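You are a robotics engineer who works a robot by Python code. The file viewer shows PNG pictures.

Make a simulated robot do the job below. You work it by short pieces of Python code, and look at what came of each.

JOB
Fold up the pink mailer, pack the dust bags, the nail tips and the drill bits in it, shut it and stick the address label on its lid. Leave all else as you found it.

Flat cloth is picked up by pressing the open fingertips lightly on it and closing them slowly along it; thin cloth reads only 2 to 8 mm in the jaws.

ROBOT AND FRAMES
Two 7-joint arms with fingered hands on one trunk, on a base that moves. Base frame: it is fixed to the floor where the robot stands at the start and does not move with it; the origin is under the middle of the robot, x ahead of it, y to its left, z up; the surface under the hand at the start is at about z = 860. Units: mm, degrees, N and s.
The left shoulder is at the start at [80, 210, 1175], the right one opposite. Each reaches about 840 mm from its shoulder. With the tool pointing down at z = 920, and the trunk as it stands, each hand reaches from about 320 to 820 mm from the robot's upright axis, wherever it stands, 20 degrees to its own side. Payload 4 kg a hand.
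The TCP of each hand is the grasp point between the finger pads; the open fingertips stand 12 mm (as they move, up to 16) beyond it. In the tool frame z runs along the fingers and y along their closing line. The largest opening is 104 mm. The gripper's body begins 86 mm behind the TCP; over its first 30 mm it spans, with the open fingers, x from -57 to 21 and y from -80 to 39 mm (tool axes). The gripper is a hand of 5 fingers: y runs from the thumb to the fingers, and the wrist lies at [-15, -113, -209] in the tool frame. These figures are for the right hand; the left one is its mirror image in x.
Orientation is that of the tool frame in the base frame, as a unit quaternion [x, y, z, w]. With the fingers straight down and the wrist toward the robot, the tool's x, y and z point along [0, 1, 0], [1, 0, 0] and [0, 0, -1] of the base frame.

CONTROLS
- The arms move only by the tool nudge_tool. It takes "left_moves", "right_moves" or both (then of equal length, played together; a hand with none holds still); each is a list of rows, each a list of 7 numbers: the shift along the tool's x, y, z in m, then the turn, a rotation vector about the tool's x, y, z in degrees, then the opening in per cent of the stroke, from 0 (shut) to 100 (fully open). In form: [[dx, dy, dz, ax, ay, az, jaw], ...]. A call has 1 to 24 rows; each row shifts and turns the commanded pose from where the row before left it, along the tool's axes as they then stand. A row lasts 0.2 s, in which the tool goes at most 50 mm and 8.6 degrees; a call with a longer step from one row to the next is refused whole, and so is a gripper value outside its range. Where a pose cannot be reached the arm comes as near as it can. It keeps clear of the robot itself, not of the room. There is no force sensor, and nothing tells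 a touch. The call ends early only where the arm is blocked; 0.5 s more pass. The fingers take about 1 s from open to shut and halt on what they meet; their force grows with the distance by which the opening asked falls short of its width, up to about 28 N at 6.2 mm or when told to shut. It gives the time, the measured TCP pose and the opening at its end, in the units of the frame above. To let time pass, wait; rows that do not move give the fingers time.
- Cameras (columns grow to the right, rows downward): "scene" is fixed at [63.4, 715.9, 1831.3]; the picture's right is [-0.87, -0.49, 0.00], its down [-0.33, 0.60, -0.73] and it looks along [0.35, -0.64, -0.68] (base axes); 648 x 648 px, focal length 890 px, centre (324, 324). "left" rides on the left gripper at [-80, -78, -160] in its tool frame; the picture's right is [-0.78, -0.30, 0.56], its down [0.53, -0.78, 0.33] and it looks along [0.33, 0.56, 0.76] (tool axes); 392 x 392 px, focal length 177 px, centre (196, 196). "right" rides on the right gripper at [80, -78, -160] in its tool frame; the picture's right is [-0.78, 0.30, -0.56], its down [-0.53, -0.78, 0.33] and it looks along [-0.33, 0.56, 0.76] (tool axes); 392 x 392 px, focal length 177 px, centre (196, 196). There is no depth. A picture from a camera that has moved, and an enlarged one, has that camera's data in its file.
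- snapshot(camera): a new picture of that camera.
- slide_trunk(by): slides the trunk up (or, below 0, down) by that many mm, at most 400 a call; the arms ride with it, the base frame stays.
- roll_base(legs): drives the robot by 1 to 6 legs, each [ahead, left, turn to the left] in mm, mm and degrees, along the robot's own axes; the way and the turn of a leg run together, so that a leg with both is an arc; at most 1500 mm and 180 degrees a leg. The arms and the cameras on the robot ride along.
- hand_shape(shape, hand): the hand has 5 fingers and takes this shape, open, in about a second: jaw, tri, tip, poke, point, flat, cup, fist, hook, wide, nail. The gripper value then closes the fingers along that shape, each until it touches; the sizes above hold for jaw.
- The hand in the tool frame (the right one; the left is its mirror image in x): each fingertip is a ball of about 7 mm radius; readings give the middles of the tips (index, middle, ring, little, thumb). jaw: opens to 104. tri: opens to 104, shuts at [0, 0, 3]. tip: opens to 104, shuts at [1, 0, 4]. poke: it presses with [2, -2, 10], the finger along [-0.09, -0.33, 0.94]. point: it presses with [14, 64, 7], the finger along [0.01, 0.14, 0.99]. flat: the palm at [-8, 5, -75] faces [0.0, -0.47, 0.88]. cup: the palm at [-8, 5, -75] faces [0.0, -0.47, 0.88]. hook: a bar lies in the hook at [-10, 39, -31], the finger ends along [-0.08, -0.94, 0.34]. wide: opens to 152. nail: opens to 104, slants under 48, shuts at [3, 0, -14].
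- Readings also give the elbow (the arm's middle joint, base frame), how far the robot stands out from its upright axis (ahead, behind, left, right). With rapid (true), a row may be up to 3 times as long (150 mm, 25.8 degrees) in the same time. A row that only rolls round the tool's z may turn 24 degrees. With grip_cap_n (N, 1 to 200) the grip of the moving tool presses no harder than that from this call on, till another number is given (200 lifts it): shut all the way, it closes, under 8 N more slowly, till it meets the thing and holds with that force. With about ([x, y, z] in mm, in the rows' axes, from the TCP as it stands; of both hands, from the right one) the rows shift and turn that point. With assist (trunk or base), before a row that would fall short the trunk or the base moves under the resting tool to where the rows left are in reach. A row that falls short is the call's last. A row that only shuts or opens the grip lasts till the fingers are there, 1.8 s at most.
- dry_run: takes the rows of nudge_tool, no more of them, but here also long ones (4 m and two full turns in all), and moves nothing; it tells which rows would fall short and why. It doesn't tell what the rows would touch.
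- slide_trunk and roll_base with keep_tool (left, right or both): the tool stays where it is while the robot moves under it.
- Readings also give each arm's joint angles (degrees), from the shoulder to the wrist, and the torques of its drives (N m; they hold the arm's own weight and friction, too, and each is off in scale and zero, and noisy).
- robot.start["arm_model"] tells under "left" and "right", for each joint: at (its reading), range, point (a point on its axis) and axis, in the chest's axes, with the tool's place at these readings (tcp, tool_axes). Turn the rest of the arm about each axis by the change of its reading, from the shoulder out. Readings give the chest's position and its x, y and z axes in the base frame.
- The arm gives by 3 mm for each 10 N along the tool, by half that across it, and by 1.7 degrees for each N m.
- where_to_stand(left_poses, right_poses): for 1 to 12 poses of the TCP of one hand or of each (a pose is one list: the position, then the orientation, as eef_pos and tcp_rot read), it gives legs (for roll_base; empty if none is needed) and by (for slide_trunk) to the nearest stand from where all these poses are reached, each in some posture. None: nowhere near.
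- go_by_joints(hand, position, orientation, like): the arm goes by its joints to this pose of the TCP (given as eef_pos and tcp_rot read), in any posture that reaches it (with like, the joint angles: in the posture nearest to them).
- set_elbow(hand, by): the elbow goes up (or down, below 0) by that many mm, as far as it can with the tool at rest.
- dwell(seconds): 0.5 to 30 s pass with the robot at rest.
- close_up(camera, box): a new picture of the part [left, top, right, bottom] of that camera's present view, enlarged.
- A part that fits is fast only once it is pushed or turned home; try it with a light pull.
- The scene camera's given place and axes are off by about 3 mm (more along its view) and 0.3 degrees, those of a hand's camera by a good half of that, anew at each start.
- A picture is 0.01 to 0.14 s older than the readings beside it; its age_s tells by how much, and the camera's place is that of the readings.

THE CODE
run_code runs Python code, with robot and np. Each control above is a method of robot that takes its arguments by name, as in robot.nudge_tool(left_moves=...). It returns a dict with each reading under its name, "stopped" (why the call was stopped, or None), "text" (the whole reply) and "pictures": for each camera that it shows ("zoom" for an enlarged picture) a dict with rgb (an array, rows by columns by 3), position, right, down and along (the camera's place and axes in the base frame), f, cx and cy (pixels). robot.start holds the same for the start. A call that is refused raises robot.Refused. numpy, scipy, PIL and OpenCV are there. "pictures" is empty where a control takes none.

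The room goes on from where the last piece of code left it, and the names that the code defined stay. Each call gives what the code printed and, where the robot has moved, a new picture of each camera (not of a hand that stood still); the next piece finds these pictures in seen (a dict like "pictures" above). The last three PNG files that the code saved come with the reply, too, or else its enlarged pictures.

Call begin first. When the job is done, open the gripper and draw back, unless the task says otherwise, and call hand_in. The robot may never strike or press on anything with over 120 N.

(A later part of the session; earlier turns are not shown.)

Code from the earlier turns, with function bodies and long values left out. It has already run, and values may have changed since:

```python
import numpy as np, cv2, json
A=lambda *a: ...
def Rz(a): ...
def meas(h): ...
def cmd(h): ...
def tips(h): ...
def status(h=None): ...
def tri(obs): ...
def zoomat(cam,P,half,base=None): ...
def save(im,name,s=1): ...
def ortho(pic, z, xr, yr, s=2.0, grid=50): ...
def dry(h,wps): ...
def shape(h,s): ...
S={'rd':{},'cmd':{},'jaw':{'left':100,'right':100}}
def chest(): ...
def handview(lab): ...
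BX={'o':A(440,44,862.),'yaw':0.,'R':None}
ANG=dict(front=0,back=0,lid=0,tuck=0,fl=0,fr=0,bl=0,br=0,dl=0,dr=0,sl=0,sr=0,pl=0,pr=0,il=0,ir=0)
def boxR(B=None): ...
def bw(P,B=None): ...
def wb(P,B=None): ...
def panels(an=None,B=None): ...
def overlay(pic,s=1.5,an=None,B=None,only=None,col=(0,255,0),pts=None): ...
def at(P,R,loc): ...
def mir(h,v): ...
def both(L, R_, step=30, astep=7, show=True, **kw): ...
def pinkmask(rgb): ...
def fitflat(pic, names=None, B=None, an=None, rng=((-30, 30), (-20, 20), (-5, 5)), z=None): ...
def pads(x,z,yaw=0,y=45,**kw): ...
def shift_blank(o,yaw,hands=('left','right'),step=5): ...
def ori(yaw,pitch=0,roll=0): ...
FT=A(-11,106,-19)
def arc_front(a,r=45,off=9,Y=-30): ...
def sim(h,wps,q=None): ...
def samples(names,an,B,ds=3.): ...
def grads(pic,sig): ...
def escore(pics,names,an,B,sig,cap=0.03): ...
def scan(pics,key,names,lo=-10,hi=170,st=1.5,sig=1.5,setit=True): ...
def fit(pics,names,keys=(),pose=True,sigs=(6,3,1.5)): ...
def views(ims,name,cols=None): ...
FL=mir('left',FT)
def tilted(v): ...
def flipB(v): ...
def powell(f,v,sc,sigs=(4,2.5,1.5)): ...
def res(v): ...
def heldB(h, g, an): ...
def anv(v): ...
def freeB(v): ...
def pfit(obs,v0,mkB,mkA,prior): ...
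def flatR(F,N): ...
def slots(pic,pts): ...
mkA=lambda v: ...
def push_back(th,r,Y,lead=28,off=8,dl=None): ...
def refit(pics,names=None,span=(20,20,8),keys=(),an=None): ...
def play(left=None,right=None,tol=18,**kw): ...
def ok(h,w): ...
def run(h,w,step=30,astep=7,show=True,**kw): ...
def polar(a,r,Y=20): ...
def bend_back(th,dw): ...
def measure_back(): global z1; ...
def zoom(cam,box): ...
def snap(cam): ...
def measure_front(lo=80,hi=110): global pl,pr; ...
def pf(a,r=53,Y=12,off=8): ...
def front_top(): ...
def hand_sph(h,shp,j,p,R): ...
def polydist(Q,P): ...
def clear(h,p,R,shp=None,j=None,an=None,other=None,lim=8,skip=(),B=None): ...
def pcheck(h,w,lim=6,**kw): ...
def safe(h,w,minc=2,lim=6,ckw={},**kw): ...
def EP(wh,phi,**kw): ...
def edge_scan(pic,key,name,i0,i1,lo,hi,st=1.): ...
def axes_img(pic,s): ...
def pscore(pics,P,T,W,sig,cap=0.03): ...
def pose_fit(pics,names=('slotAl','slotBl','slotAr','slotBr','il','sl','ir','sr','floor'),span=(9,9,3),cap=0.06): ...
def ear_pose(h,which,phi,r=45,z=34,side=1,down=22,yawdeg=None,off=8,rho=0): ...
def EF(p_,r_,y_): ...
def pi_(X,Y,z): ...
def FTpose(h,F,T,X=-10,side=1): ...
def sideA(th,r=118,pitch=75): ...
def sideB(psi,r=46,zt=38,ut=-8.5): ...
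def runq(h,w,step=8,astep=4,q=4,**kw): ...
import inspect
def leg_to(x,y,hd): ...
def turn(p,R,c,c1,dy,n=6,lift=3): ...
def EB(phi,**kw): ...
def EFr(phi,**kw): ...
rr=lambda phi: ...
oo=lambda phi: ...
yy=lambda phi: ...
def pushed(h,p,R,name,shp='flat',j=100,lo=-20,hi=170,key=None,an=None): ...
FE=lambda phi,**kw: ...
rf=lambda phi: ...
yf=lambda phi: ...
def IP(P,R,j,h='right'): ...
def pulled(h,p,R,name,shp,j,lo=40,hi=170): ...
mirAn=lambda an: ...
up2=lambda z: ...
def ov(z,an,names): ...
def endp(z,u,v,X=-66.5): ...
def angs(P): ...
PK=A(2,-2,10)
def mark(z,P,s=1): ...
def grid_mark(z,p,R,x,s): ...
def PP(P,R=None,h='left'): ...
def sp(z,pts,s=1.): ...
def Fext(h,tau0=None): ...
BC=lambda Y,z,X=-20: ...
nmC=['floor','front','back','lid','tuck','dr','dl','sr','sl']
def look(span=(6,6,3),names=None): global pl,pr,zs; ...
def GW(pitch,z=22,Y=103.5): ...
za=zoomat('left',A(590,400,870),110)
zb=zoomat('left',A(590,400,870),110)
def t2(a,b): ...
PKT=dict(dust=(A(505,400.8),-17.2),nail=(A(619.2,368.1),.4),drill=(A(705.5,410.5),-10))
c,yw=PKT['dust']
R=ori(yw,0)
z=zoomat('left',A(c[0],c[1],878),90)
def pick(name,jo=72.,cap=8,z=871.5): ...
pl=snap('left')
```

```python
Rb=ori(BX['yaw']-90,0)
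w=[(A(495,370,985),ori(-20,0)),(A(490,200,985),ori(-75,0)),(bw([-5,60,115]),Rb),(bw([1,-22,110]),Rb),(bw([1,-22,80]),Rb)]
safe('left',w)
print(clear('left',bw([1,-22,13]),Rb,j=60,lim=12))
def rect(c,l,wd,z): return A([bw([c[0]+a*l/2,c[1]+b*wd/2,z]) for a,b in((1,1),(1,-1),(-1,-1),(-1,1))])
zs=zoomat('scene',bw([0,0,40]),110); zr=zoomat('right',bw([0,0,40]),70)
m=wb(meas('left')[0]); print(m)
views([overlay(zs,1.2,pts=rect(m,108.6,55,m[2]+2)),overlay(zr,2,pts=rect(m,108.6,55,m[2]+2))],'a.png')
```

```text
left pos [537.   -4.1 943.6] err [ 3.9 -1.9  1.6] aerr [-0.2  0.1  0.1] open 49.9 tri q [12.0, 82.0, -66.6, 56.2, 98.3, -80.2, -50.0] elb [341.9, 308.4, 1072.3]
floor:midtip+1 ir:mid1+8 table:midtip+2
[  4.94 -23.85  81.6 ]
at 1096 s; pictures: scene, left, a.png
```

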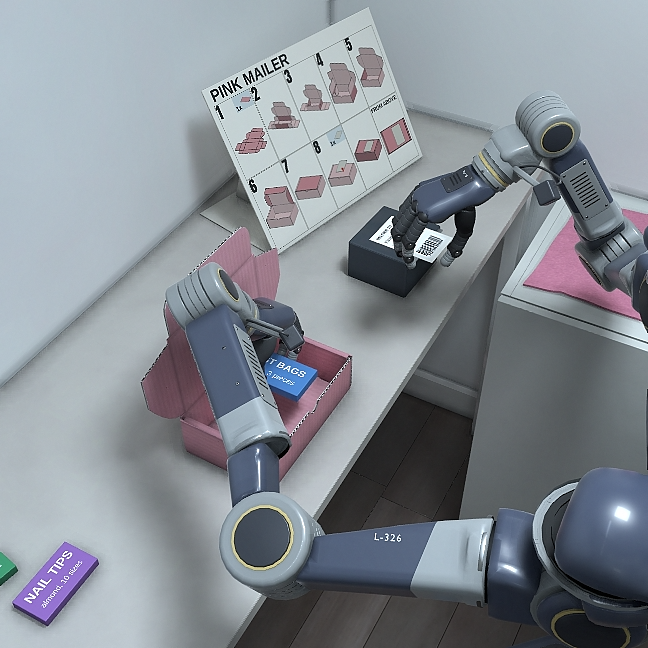

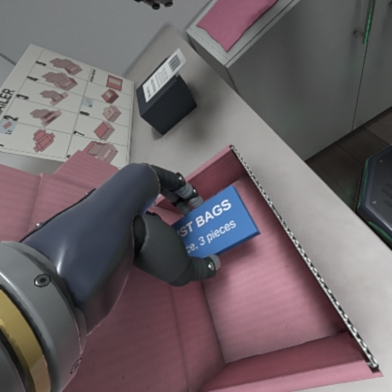

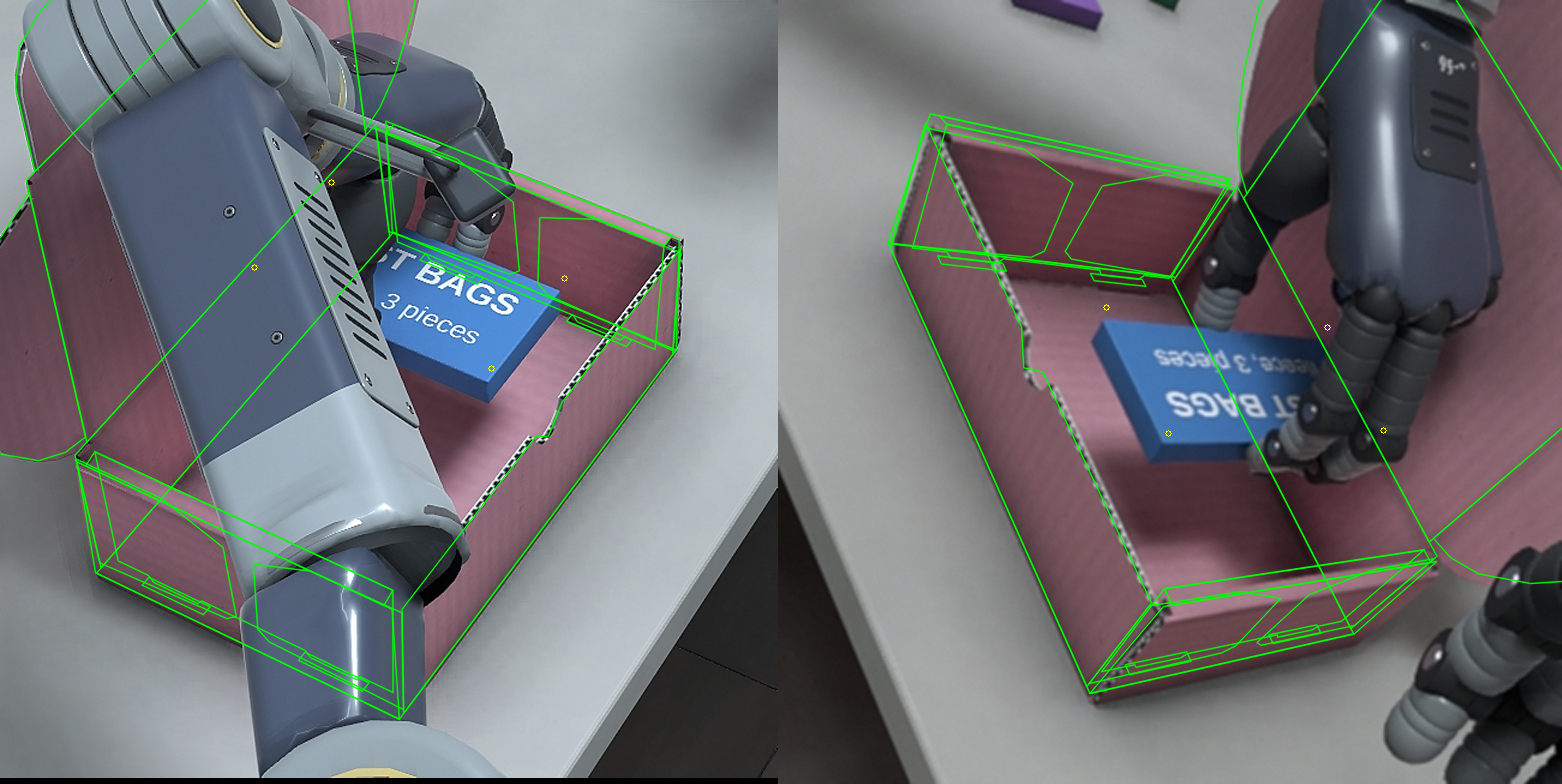

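```python
for a,b in (((559,290),(1160-778,447)),((492,383),(1106-778,320))):
    X,e=tri([(zs,a[0]/1.2,a[1]/1.2),(zr,b[0]/2,b[1]/2)]); print(wb(X).round(1),np.round(e,1))
run('left',[(bw([1,-24,30]),Rb),(bw([1,-24,13]),Rb)],step=8)
zr=zoomat('right',bw([0,0,20]),60); pl=zoomat('left',bw([-20,-24,10]),90)
views([up2(zr),up2(pl)],'a.png')
```

```text
[-47.8 -51.   75.5] [0.9 0.9]
[-48.3   3.8  76.8] [1.5 1.5]
left pos [534.9  -3.6 878.4] err [1.8 0.6 3.4] aerr [-0.2  0.1  0.1] open 49.9 tri q [12.8, 75.9, -69.9, 56.7, 96.3, -75.0, -53.3] elb [332.0, 313.5, 1040.0]
at 1098 s; pictures: scene, left, a.png
```

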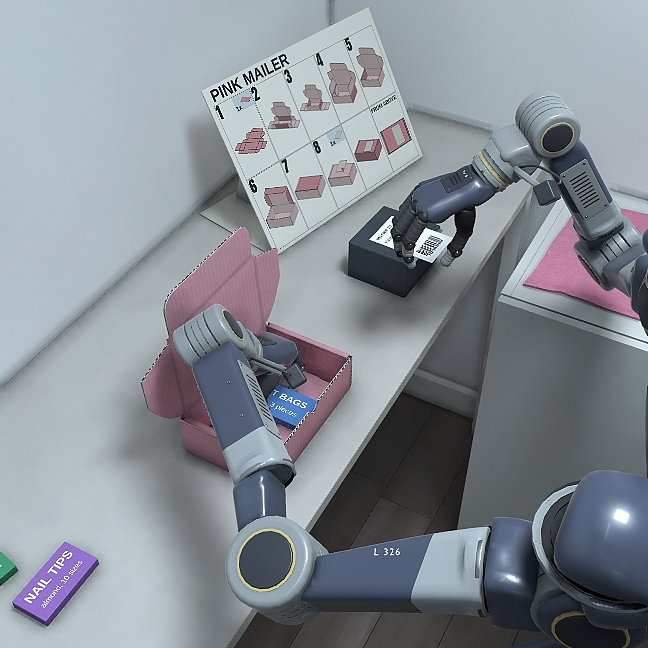

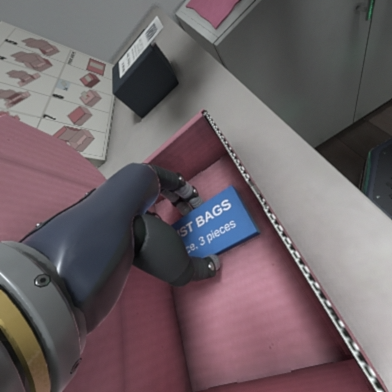

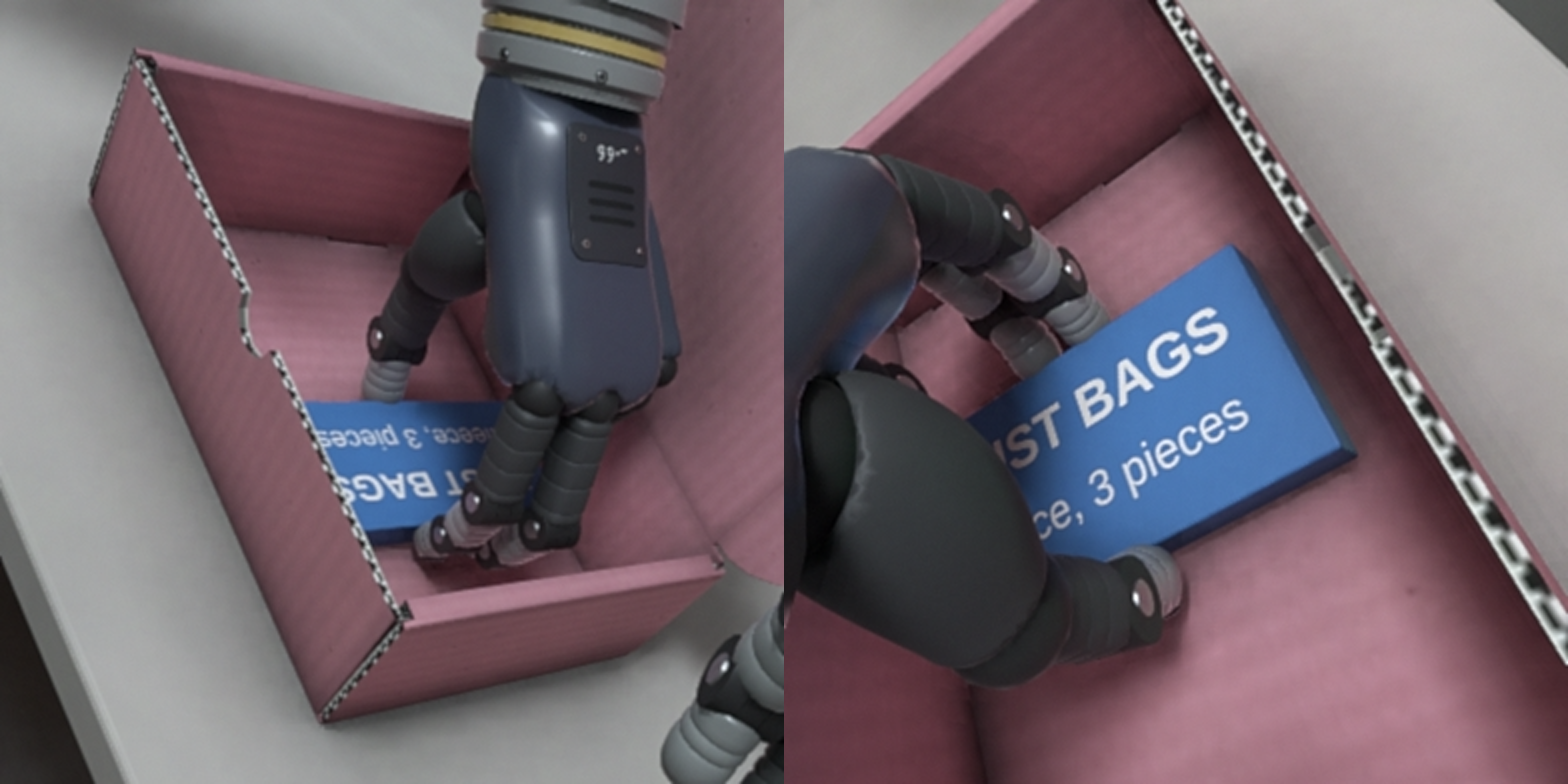

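```python
run('left',[(bw([1,-24,11.5]),Rb)],show=False)
p,R=cmd('left'); play(left=[(p,R,62.)]*2)
Rq=ori(BX['yaw']-90,12)
run('left',[(bw([1,-24,36]),Rb,62.),(bw([1,10,38]),Rq,40.),(bw([2,28,38]),Rq,0.)],step=10,grip_cap_n=6)
run('left',[(bw([2,28,12]),Rq),(bw([2,-8,12]),Rq)],step=5)
run('left',[(bw([2,2,14]),Rq),(bw([-5,20,110]),Rb)],step=15)
zs=zoomat('scene',bw([0,0,40]),110); pl=snap('left')
views([ortho(pl,877,(440,620),(-110,150),3),cv2.resize(zs['rgb'],None,fx=.9,fy=.9)],'a.png')
```

```text
left pos [537.5  44.6 902.6] err [ 2.8 -3.2  2.6] aerr [ 0.3 -0.2  0.2] open 0.0 tri q [23.2, 71.3, -63.7, 60.6, 102.6, -77.4, -61.7] elb [303.2, 355.9, 1013.5]
left pos [536.9   8.2 877.9] err [ 2.6 -3.6  3.9] aerr [ 0.3 -0.2  0.2] open 0.0 tri q [18.7, 68.9, -64.7, 58.8, 100.4, -73.0, -61.6] elb [309.0, 333.5, 1006.1]
left pos [530.   37.5 975.8] err [ 2.4 -2.4  3.8] aerr [-0.  -0.2  0.2] open 0.0 tri q [18.1, 84.0, -63.9, 60.7, 99.9, -85.3, -49.4] elb [331.0, 340.3, 1082.0]
at 1108 s; pictures: scene, left, a.png
```

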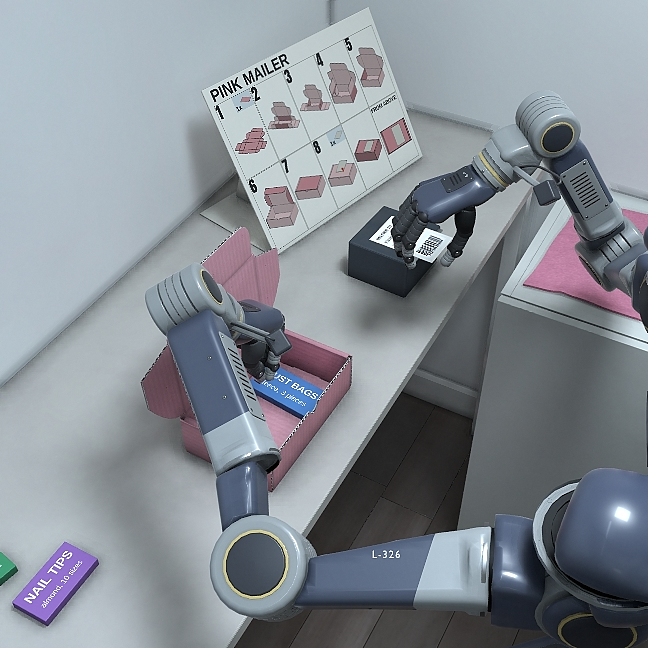

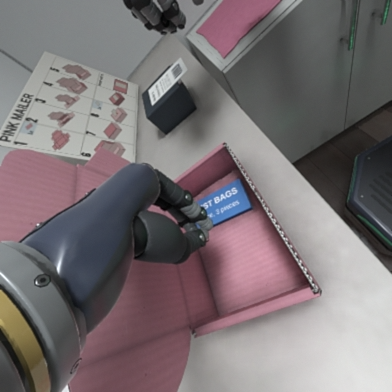

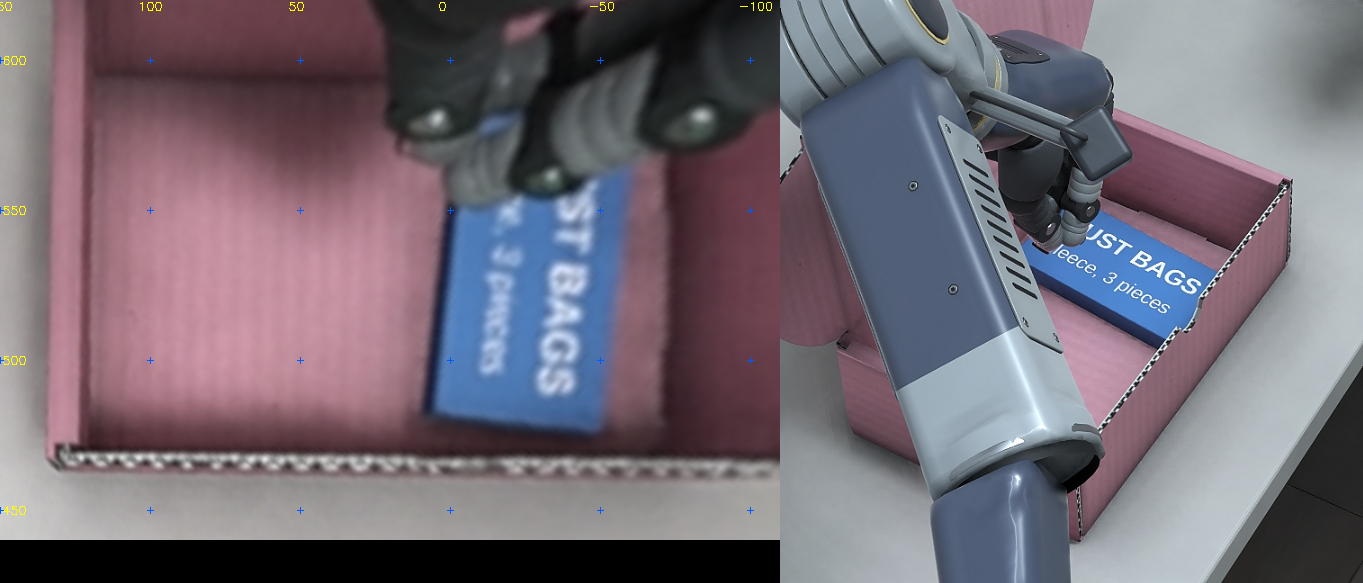

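```python
c,yw=PKT['nail']
run('left',[(A(500,200,1000),ori(-60,0),64.),(A(c[0]-10,c[1],960),ori(yw,0),64.)])
PKT['nail']=(A(618,368.1),.4)
pick('nail',jo=64.)
w=[(A(590,350,985),ori(-10,0)),(A(490,220,990),ori(-70,0)),(bw([-5,70,115]),Rb),(bw([3,35,110]),Rb),(bw([3,35,80]),Rb)]
pl0=snap('left')
safe('left',w)
zs=zoomat('scene',bw([0,0,40]),110); zr=zoomat('right',bw([0,0,40]),70)
m=wb(meas('left')[0]); print(m)
views([up2(pl0),overlay(zr,2,pts=rect(m,93.7,50.8,m[2]-3))],'a.png')
```

```text
left pos [609.3 366.5 963.3] err [ 0.1 -1.6  3.3] aerr [-0.1 -0.4  0.1] open 68.4 tri q [52.1, 84.6, -71.1, 70.5, 68.3, -69.7, 16.3] elb [218.2, 474.6, 1087.1]
left pos [621.1 366.8 875.8] err [ 2.8 -2.3  4.3] aerr [-0.2 -0.3 -0.1] open 68.4 tri q [51.5, 75.4, -76.1, 67.7, 62.1, -60.5, 15.2] elb [219.0, 466.7, 1045.5]
left pos [621.  366.9 876.1] err [ 2.7 -2.2  4.6] aerr [-0.2 -0.3 -0.1] open 46.0 tri q [51.5, 75.5, -76.1, 67.7, 62.1, -60.5, 15.2] elb [219.0, 466.7, 1045.5]
left pos [619.7 367.4 925.2] err [ 1.4 -1.7  3.7] aerr [-0.1 -0.4 -0.1] open 45.7 tri q [51.4, 81.1, -73.5, 68.4, 66.1, -65.4, 15.4] elb [221.6, 470.3, 1069.6]
[[-8.9, 28.5, 4.0], [7.9, 28.1, 4.0], [23.9, -5.3, -66.1], [37.9, -5.2, -69.7], [-0.7, -33.9, 3.3]]
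left pos [537.   51.6 945.3] err [ 1.2 -3.2  3.3] aerr [ 0.1 -0.   0.3] open 45.4 tri q [19.7, 82.7, -66.9, 59.8, 101.1, -83.4, -52.6] elb [325.7, 350.6, 1066.7]
[ 4.22 31.85 83.3 ]
at 1123 s; pictures: scene, left, a.png
```

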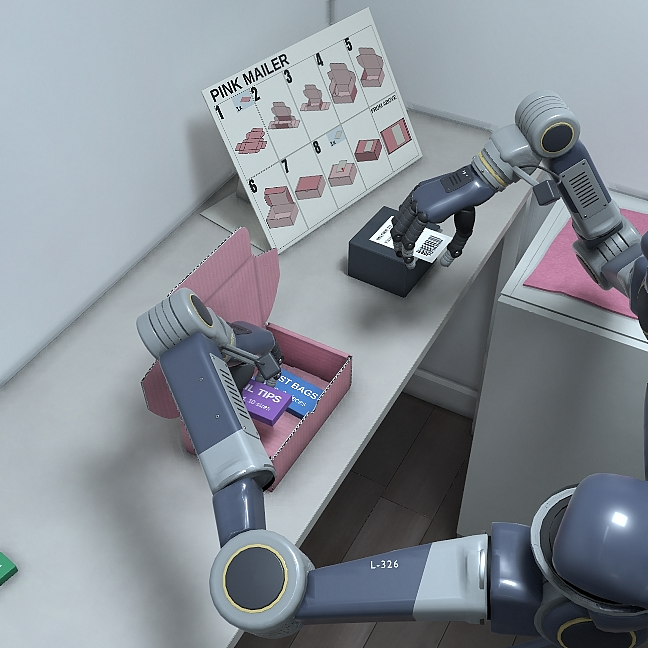

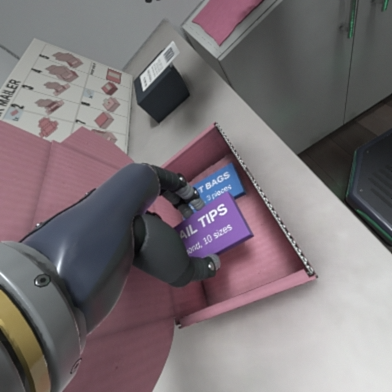

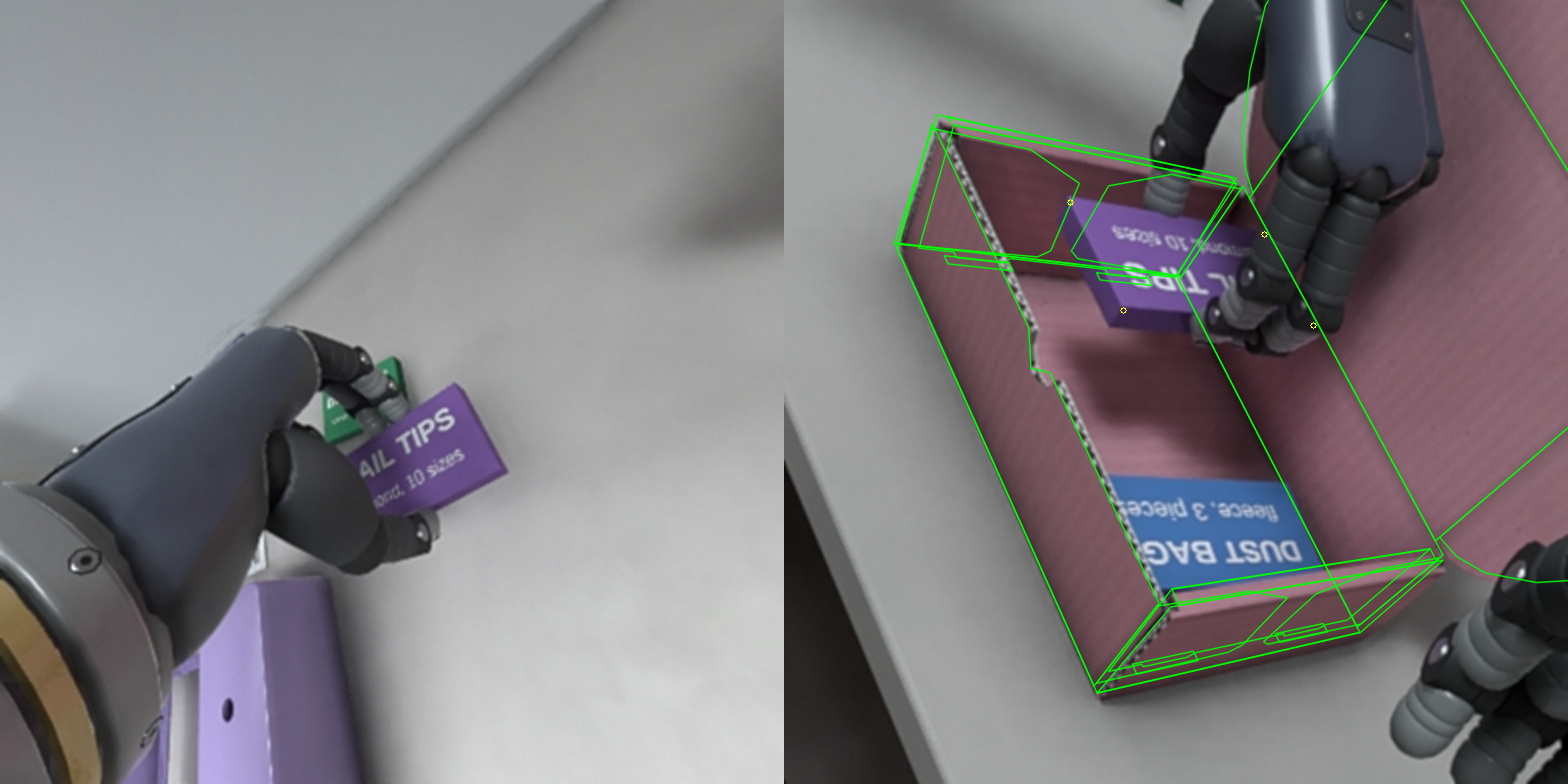

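```python
run('left',[(bw([3,35,30]),Rb),(bw([3,35,12]),Rb)],step=8)
p,R=cmd('left'); play(left=[(p,R,58.)]*2)
run('left',[(bw([3,35,40]),Rb,58.),(bw([-5,40,115]),Rb,58.)],step=12)
pl0=snap('left'); im0=ortho(pl0,877,(440,620),(-110,150),3)
c,yw=PKT['drill']
w=[(A(500,220,1000),ori(-60,0),64.),(A(c[0]-10,c[1],960),ori(yw,0),64.)]
run('left',w)
z=zoomat('left',A(c[0],c[1],876),70); views([im0,ortho(z,876,(640,780),(340,480),3.8)],'a.png')
print(dry('left',[(A(c[0],c[1],870),ori(yw,0))]))
```

```text
left pos [537.8  53.9 880.4] err [ 2.  -0.9  6.4] aerr [ 0.1 -0.   0.3] open 45.4 tri q [20.8, 75.8, -69.9, 59.9, 98.0, -78.5, -56.8] elb [318.1, 349.0, 1031.8]
left pos [530.7  59.4 982.6] err [ 2.8 -0.5  5.6] aerr [0.  0.  0.3] open 59.6 tri q [20.6, 85.9, -63.9, 60.6, 102.3, -87.2, -50.4] elb [328.6, 349.0, 1083.2]
left pos [697.4 409.1 962.6] err [ 1.9 -1.4  2.6] aerr [-0.2 -0.3 -0.1] open 65.3 tri q [33.7, 89.4, -64.4, 26.4, 80.0, -65.4, -21.9] elb [290.1, 411.0, 1108.7]
every row is in reach
left fingertips at the last pose, as now bent (base frame): [[746.0, 394.0, 870.0], [749.0, 410.0, 870.0], [705.0, 435.0, 930.0], [706.0, 446.0, 936.0], [667.0, 416.0, 871.0]]
at 1135 s; pictures: scene, left, a.png
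```

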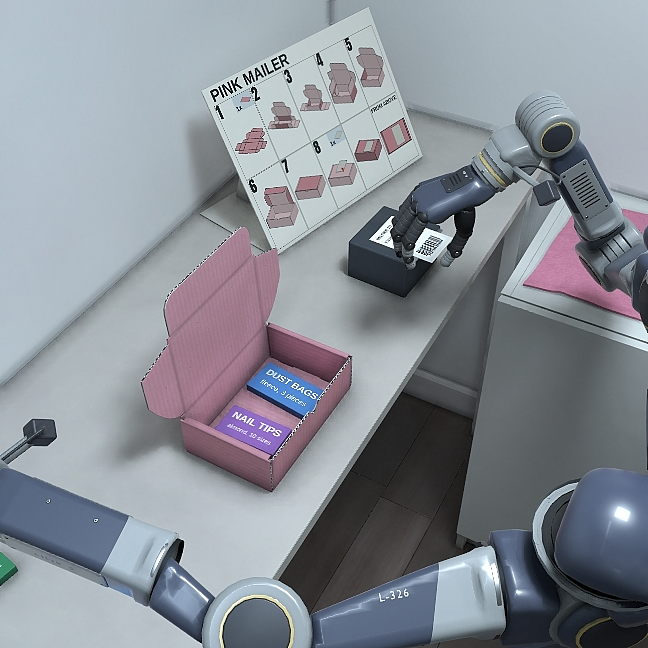

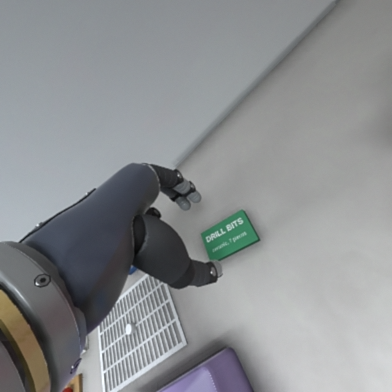

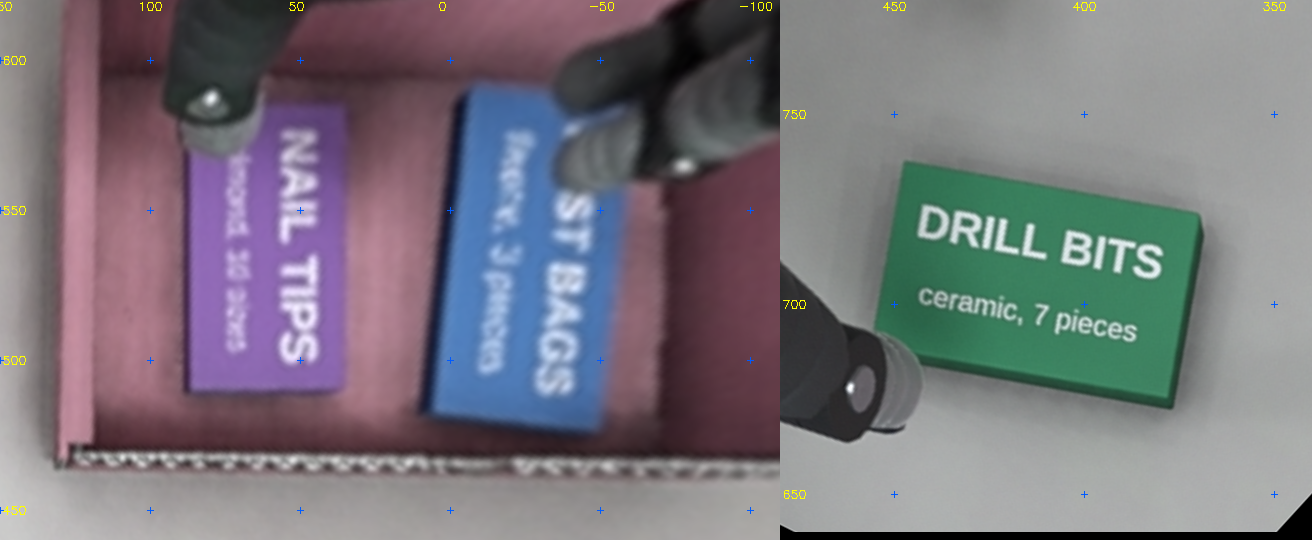

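```python
PKT['drill']=(A(704.5,412),-10)
pick('drill',jo=68.,z=870)
pl0=snap('left')
Rc_=ori(BX['yaw'],0)
w=[(A(640,380,990),ori(-10,0)),(A(520,230,1000),ori(-10,0)),(bw([-20,100,135]),Rc_),(bw([-12,-1,120]),Rc_),(bw([-10,-1,85]),Rc_)]
print(clear('left',bw([-8,-3,30]),Rc_,j=58,lim=15))
safe('left',w)
zr=zoomat('right',bw([0,0,40]),70)
m=wb(meas('left')[0]); print(m)
views([up2(pl0),overlay(zr,2,pts=rect(m,50.6,77.4,m[2]-1))],'a.png')
```

```text
left pos [706.7 410.7 876. ] err [ 1.9 -2.3  6. ] aerr [-0.2 -0.3 -0.1] open 69.2 tri q [30.6, 81.7, -62.6, 19.9, 78.3, -57.2, -28.3] elb [297.7, 394.1, 1068.1]
left pos [708.3 412.6 875.2] err [ 3.5 -0.4  5.2] aerr [-0.2 -0.3 -0.1] open 44.8 tri q [30.3, 81.8, -62.5, 19.4, 78.4, -57.2, -28.6] elb [297.6, 393.9, 1072.8]
left pos [707.6 411.  923.1] err [ 2.8 -2.   3.1] aerr [-0.2 -0.3 -0.1] open 44.8 tri q [31.3, 87.1, -65.4, 21.2, 81.4, -61.6, -25.8] elb [301.1, 402.0, 1097.9]
[[-8.6, 29.3, 4.1], [9.0, 29.2, 3.3], [25.2, -3.8, -65.0], [37.1, -5.0, -71.5], [0.1, -31.4, 2.9]]
back:mid1+10 lid:mid1+11
left pos [525.7  16.4 949.1] err [ 3.3 -2.5  2.1] aerr [-0.  -0.3 -0.2] open 44.7 tri q [14.8, 92.2, -83.5, 87.7, 56.5, -84.4, 71.5] elb [336.8, 323.7, 1130.1]
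[-6.62 -3.5  87.1 ]
at 1147 s; pictures: scene, left, a.png
```

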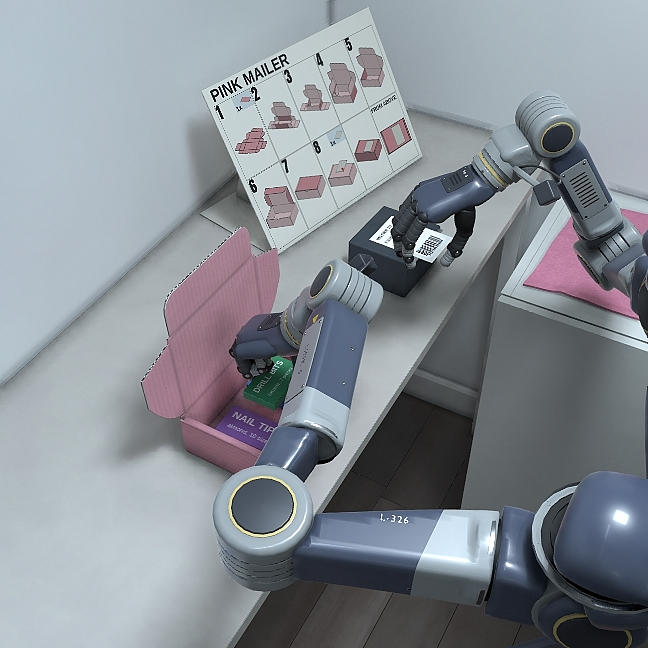

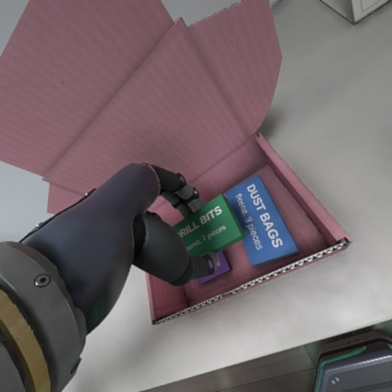

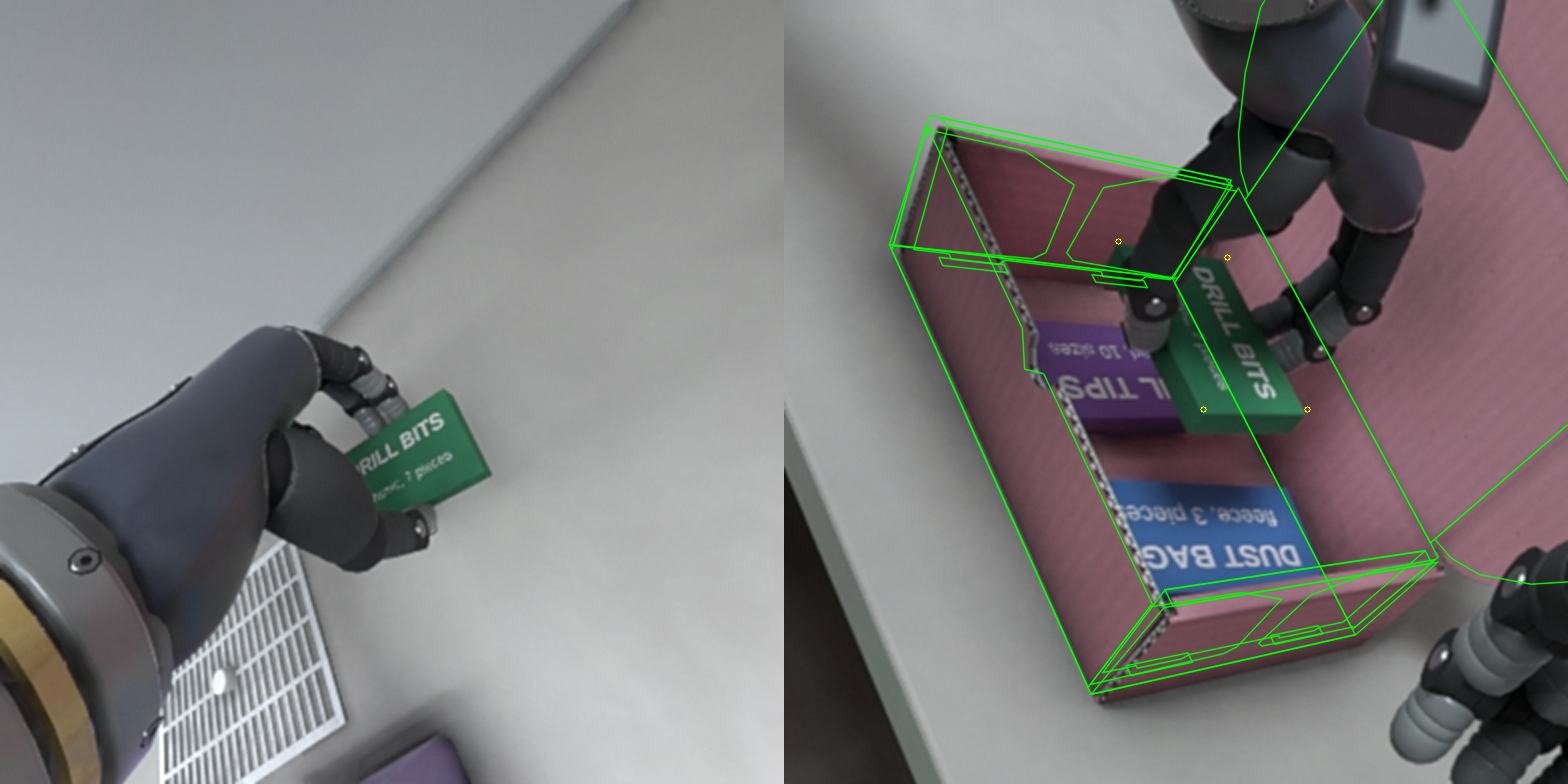

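```python
run('left',[(bw([-7,-1,45]),Rc_),(bw([-7,-1,28]),Rc_)],step=6)
p,R=cmd('left'); play(left=[(p,R,56.)]*2)
run('left',[(bw([-8,-1,55]),Rc_,56.),(bw([-20,0,120]),Rc_,56.),(bw([-110,150,190]),ori(-30,10),56.)],step=15)
look((3,3,2)); zc=zoomat('scene',bw([0,0,30]),105); save(zc,'a.png',1.4)
```

```text
left pos [527.9  16.9 895. ] err [ 2.5 -2.   5. ] aerr [-0.  -0.3 -0.2] open 44.1 tri q [15.0, 86.2, -88.8, 87.7, 50.4, -79.5, 74.4] elb [340.1, 326.5, 1096.5]
left pos [ 425.6  171.6 1055.6] err [1.3 0.4 3.6] aerr [ 0.  -0.2  0.2] open 59.6 tri q [59.9, 87.3, -57.7, 117.6, 81.2, -77.7, 26.6] elb [188.1, 491.8, 1099.2]
fit [532.2  20.1 862. ] -0.7 {} 0.67
at 1157 s; pictures: scene, left, a.png
```

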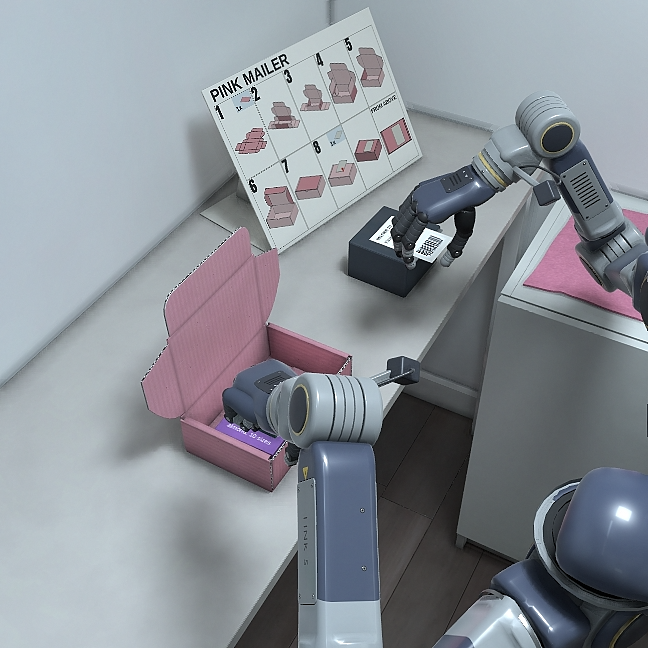

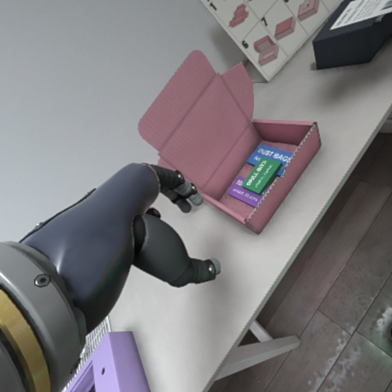

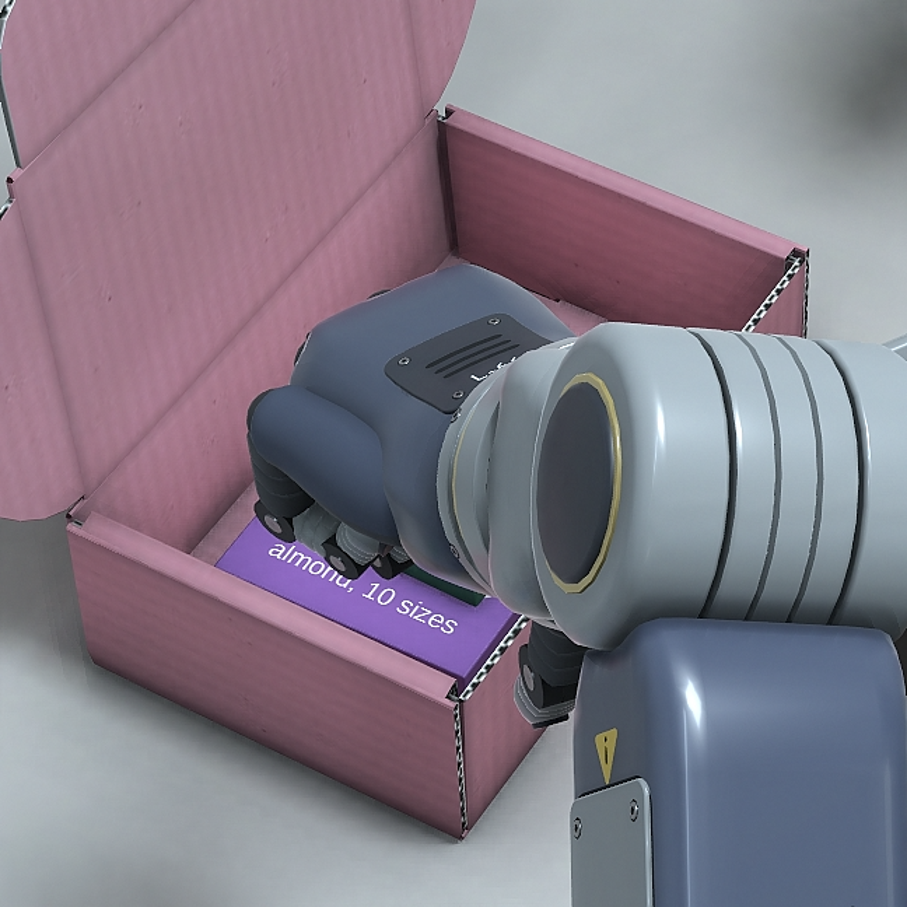

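```python
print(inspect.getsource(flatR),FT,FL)
run('left',[(A(420,330,1030),ori(-45,25),56.)])
run('right',[(A(420,-200,1030),ori(40,25),36.)])
zs=zoomat('scene',bw([30,0,120]),150); zl=zoomat('left',bw([40,0,120]),105); zr=zoomat('right',bw([40,0,120]),115)
fit([zs,zl,zr],nmC,keys=('front','back','lid','tuck','dl','dr'),sigs=(2,1.2))
save(overlay(zs,1.7),'a.png'); views([overlay(zl,2),overlay(zr,2)],'b.png')
```

```text
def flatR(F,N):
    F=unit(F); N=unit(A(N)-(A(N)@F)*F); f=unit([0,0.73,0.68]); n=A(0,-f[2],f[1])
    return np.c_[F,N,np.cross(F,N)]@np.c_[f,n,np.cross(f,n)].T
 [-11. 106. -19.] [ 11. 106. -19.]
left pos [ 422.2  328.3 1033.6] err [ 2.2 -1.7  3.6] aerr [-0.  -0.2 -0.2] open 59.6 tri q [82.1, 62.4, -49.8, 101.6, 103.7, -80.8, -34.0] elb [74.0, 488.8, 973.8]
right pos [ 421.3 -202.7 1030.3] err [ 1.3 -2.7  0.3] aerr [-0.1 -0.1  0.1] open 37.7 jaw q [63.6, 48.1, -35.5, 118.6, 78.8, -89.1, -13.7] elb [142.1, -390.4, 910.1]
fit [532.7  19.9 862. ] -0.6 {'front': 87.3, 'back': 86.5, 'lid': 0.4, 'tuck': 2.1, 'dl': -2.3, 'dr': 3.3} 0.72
at 1159 s; pictures: scene, right, left, a.png, b.png
```

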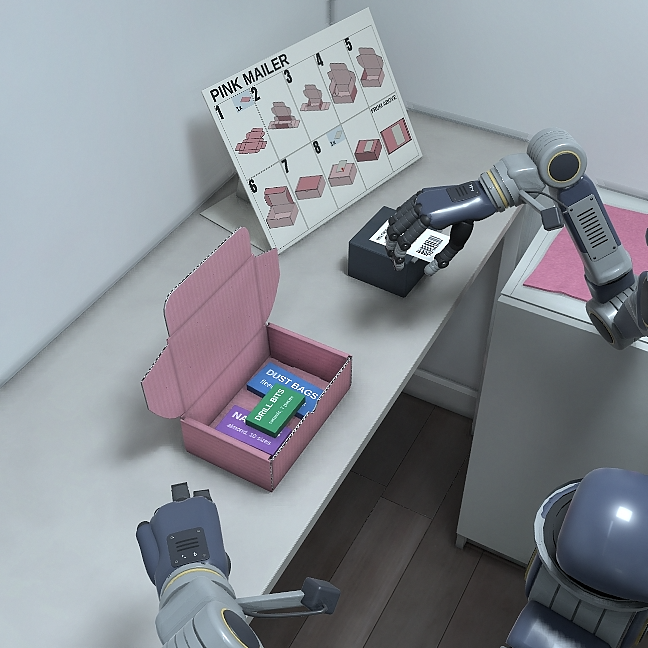

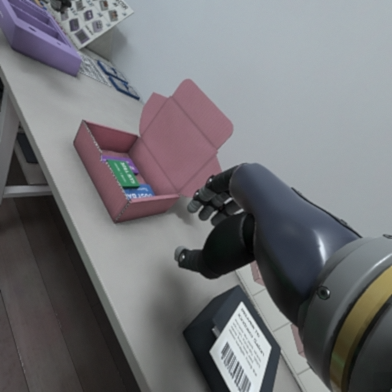

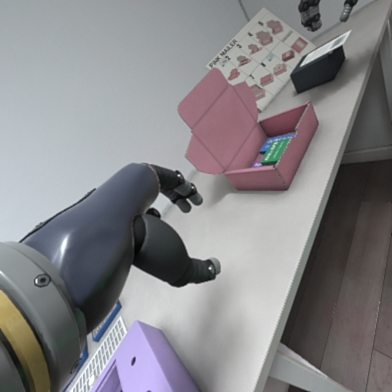

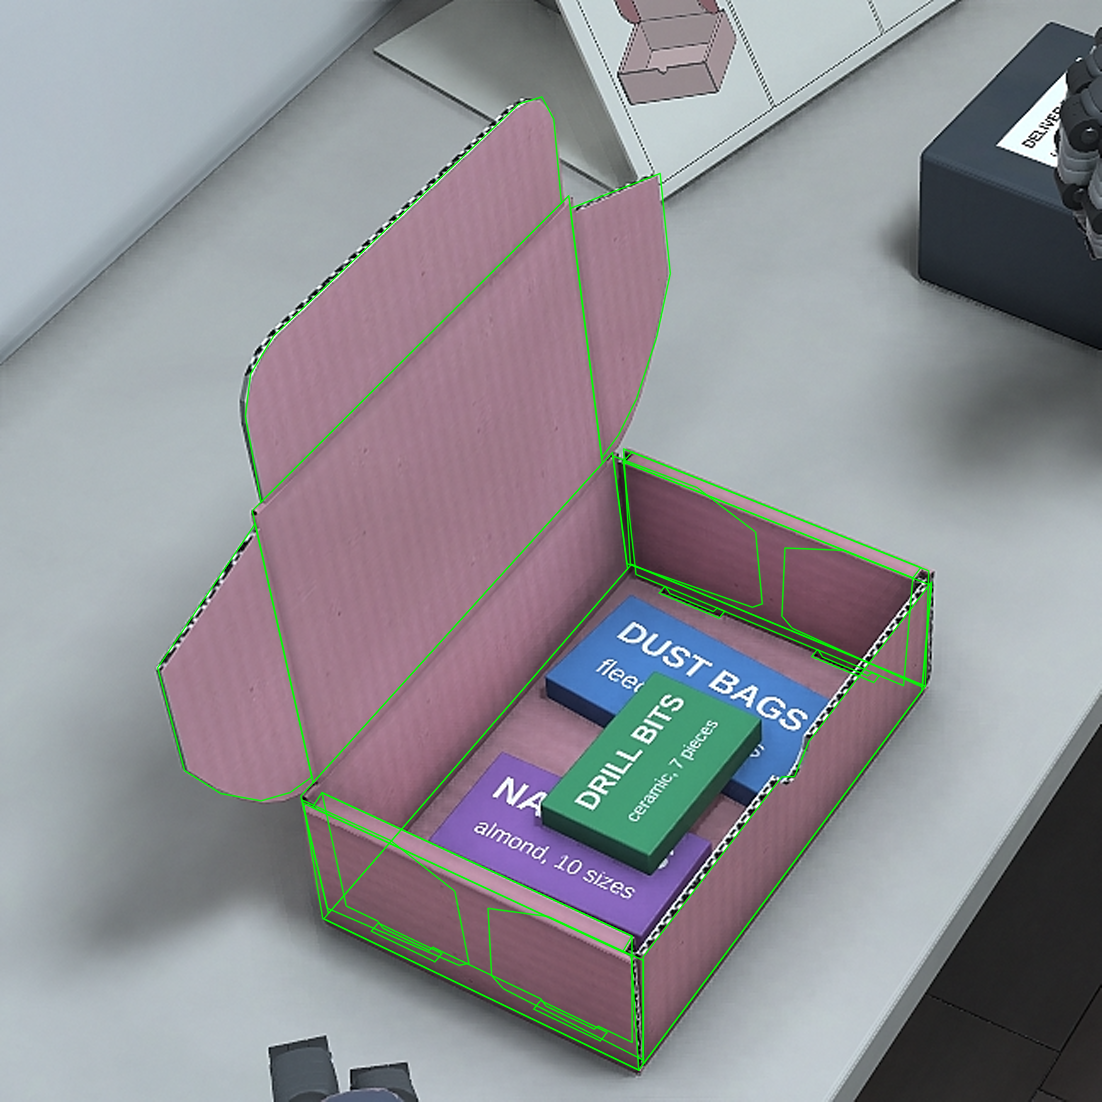

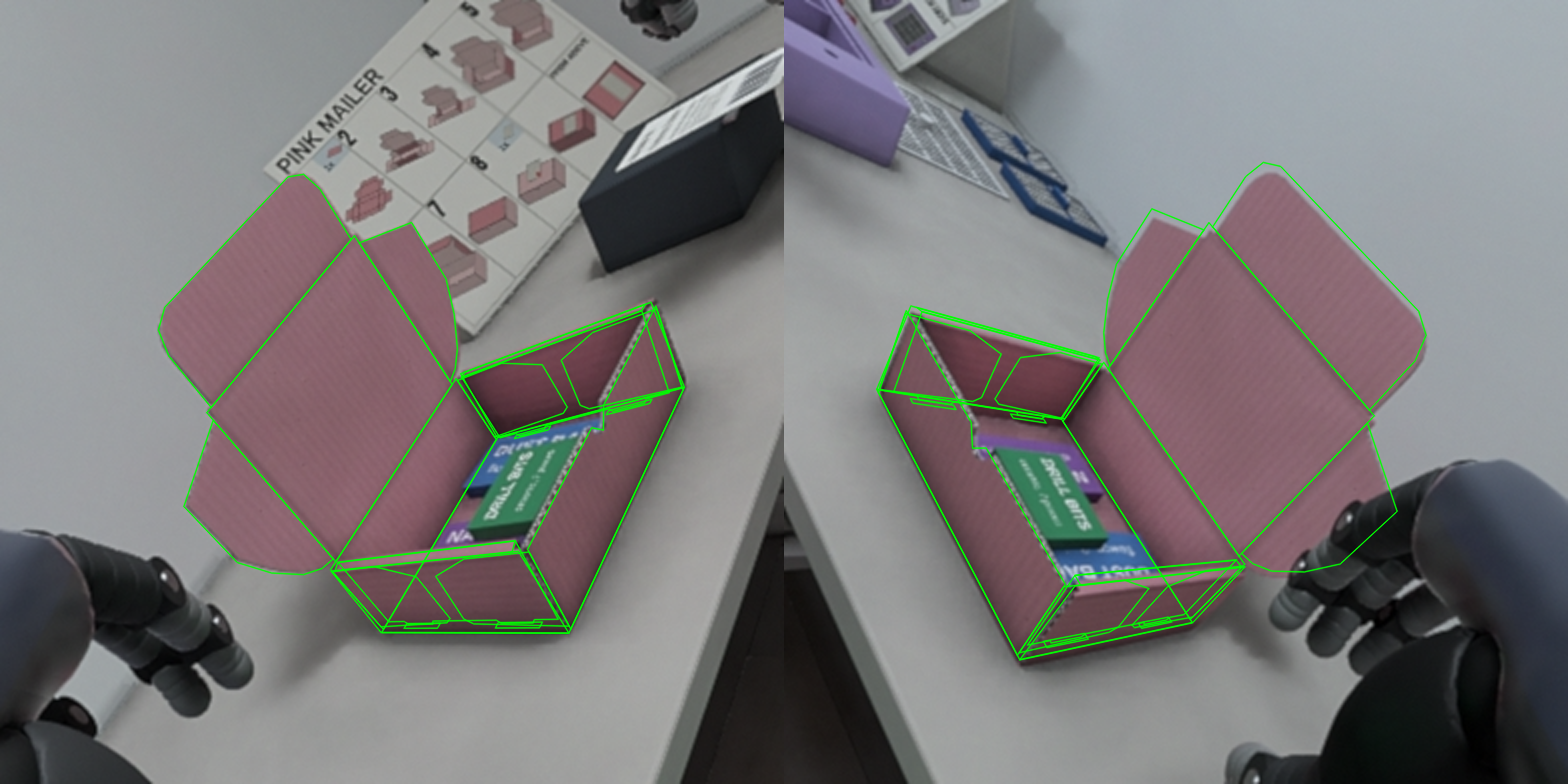

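```python
import inspect
print(BX,ANG)
print('FT',FT,'FL',FL,'PK',PK,'PP',PP,'IP',IP)
status()
```

```text
{'o': array([532.69,  19.87, 862.  ]), 'yaw': np.float64(-0.6415945891213861), 'R': None} {'front': 87.34733467293674, 'back': 86.46895396086127, 'lid': 0.37725308170499017, 'tuck': 2.0619380509176377, 'fl': 90, 'fr': 90, 'bl': 90, 'br': 89, 'dl': -2.301898893074881, 'dr': 3.2619712217349277, 'sl': 90, 'sr': 90, 'pl': 73, 'pr': 90, 'il': 107, 'ir': 90}
FT [-11. 106. -19.] FL [ 11. 106. -19.] PK [ 2. -2. 10.] PP <function PP at 0x7f9fba4b36a0> IP <function IP at 0x7f9fba4b3c40>
left pos [ 422.   328.5 1034.9] err [ 2.  -1.5  4.9] aerr [-0.2 -0.2 -0.1] open 59.6 tri q [82.1, 62.5, -49.8, 101.5, 103.8, -80.9, -33.7] elb [74.5, 485.9, 976.7]
right pos [ 421.3 -202.7 1030.3] err [ 1.3 -2.7  0.3] aerr [-0.1 -0.1  0.1] open 37.7 jaw q [63.6, 48.1, -35.5, 118.6, 78.8, -89.1, -13.7] elb [142.1, -390.4, 910.1]
at 1159 s; pictures: none, as the robot has not moved
```

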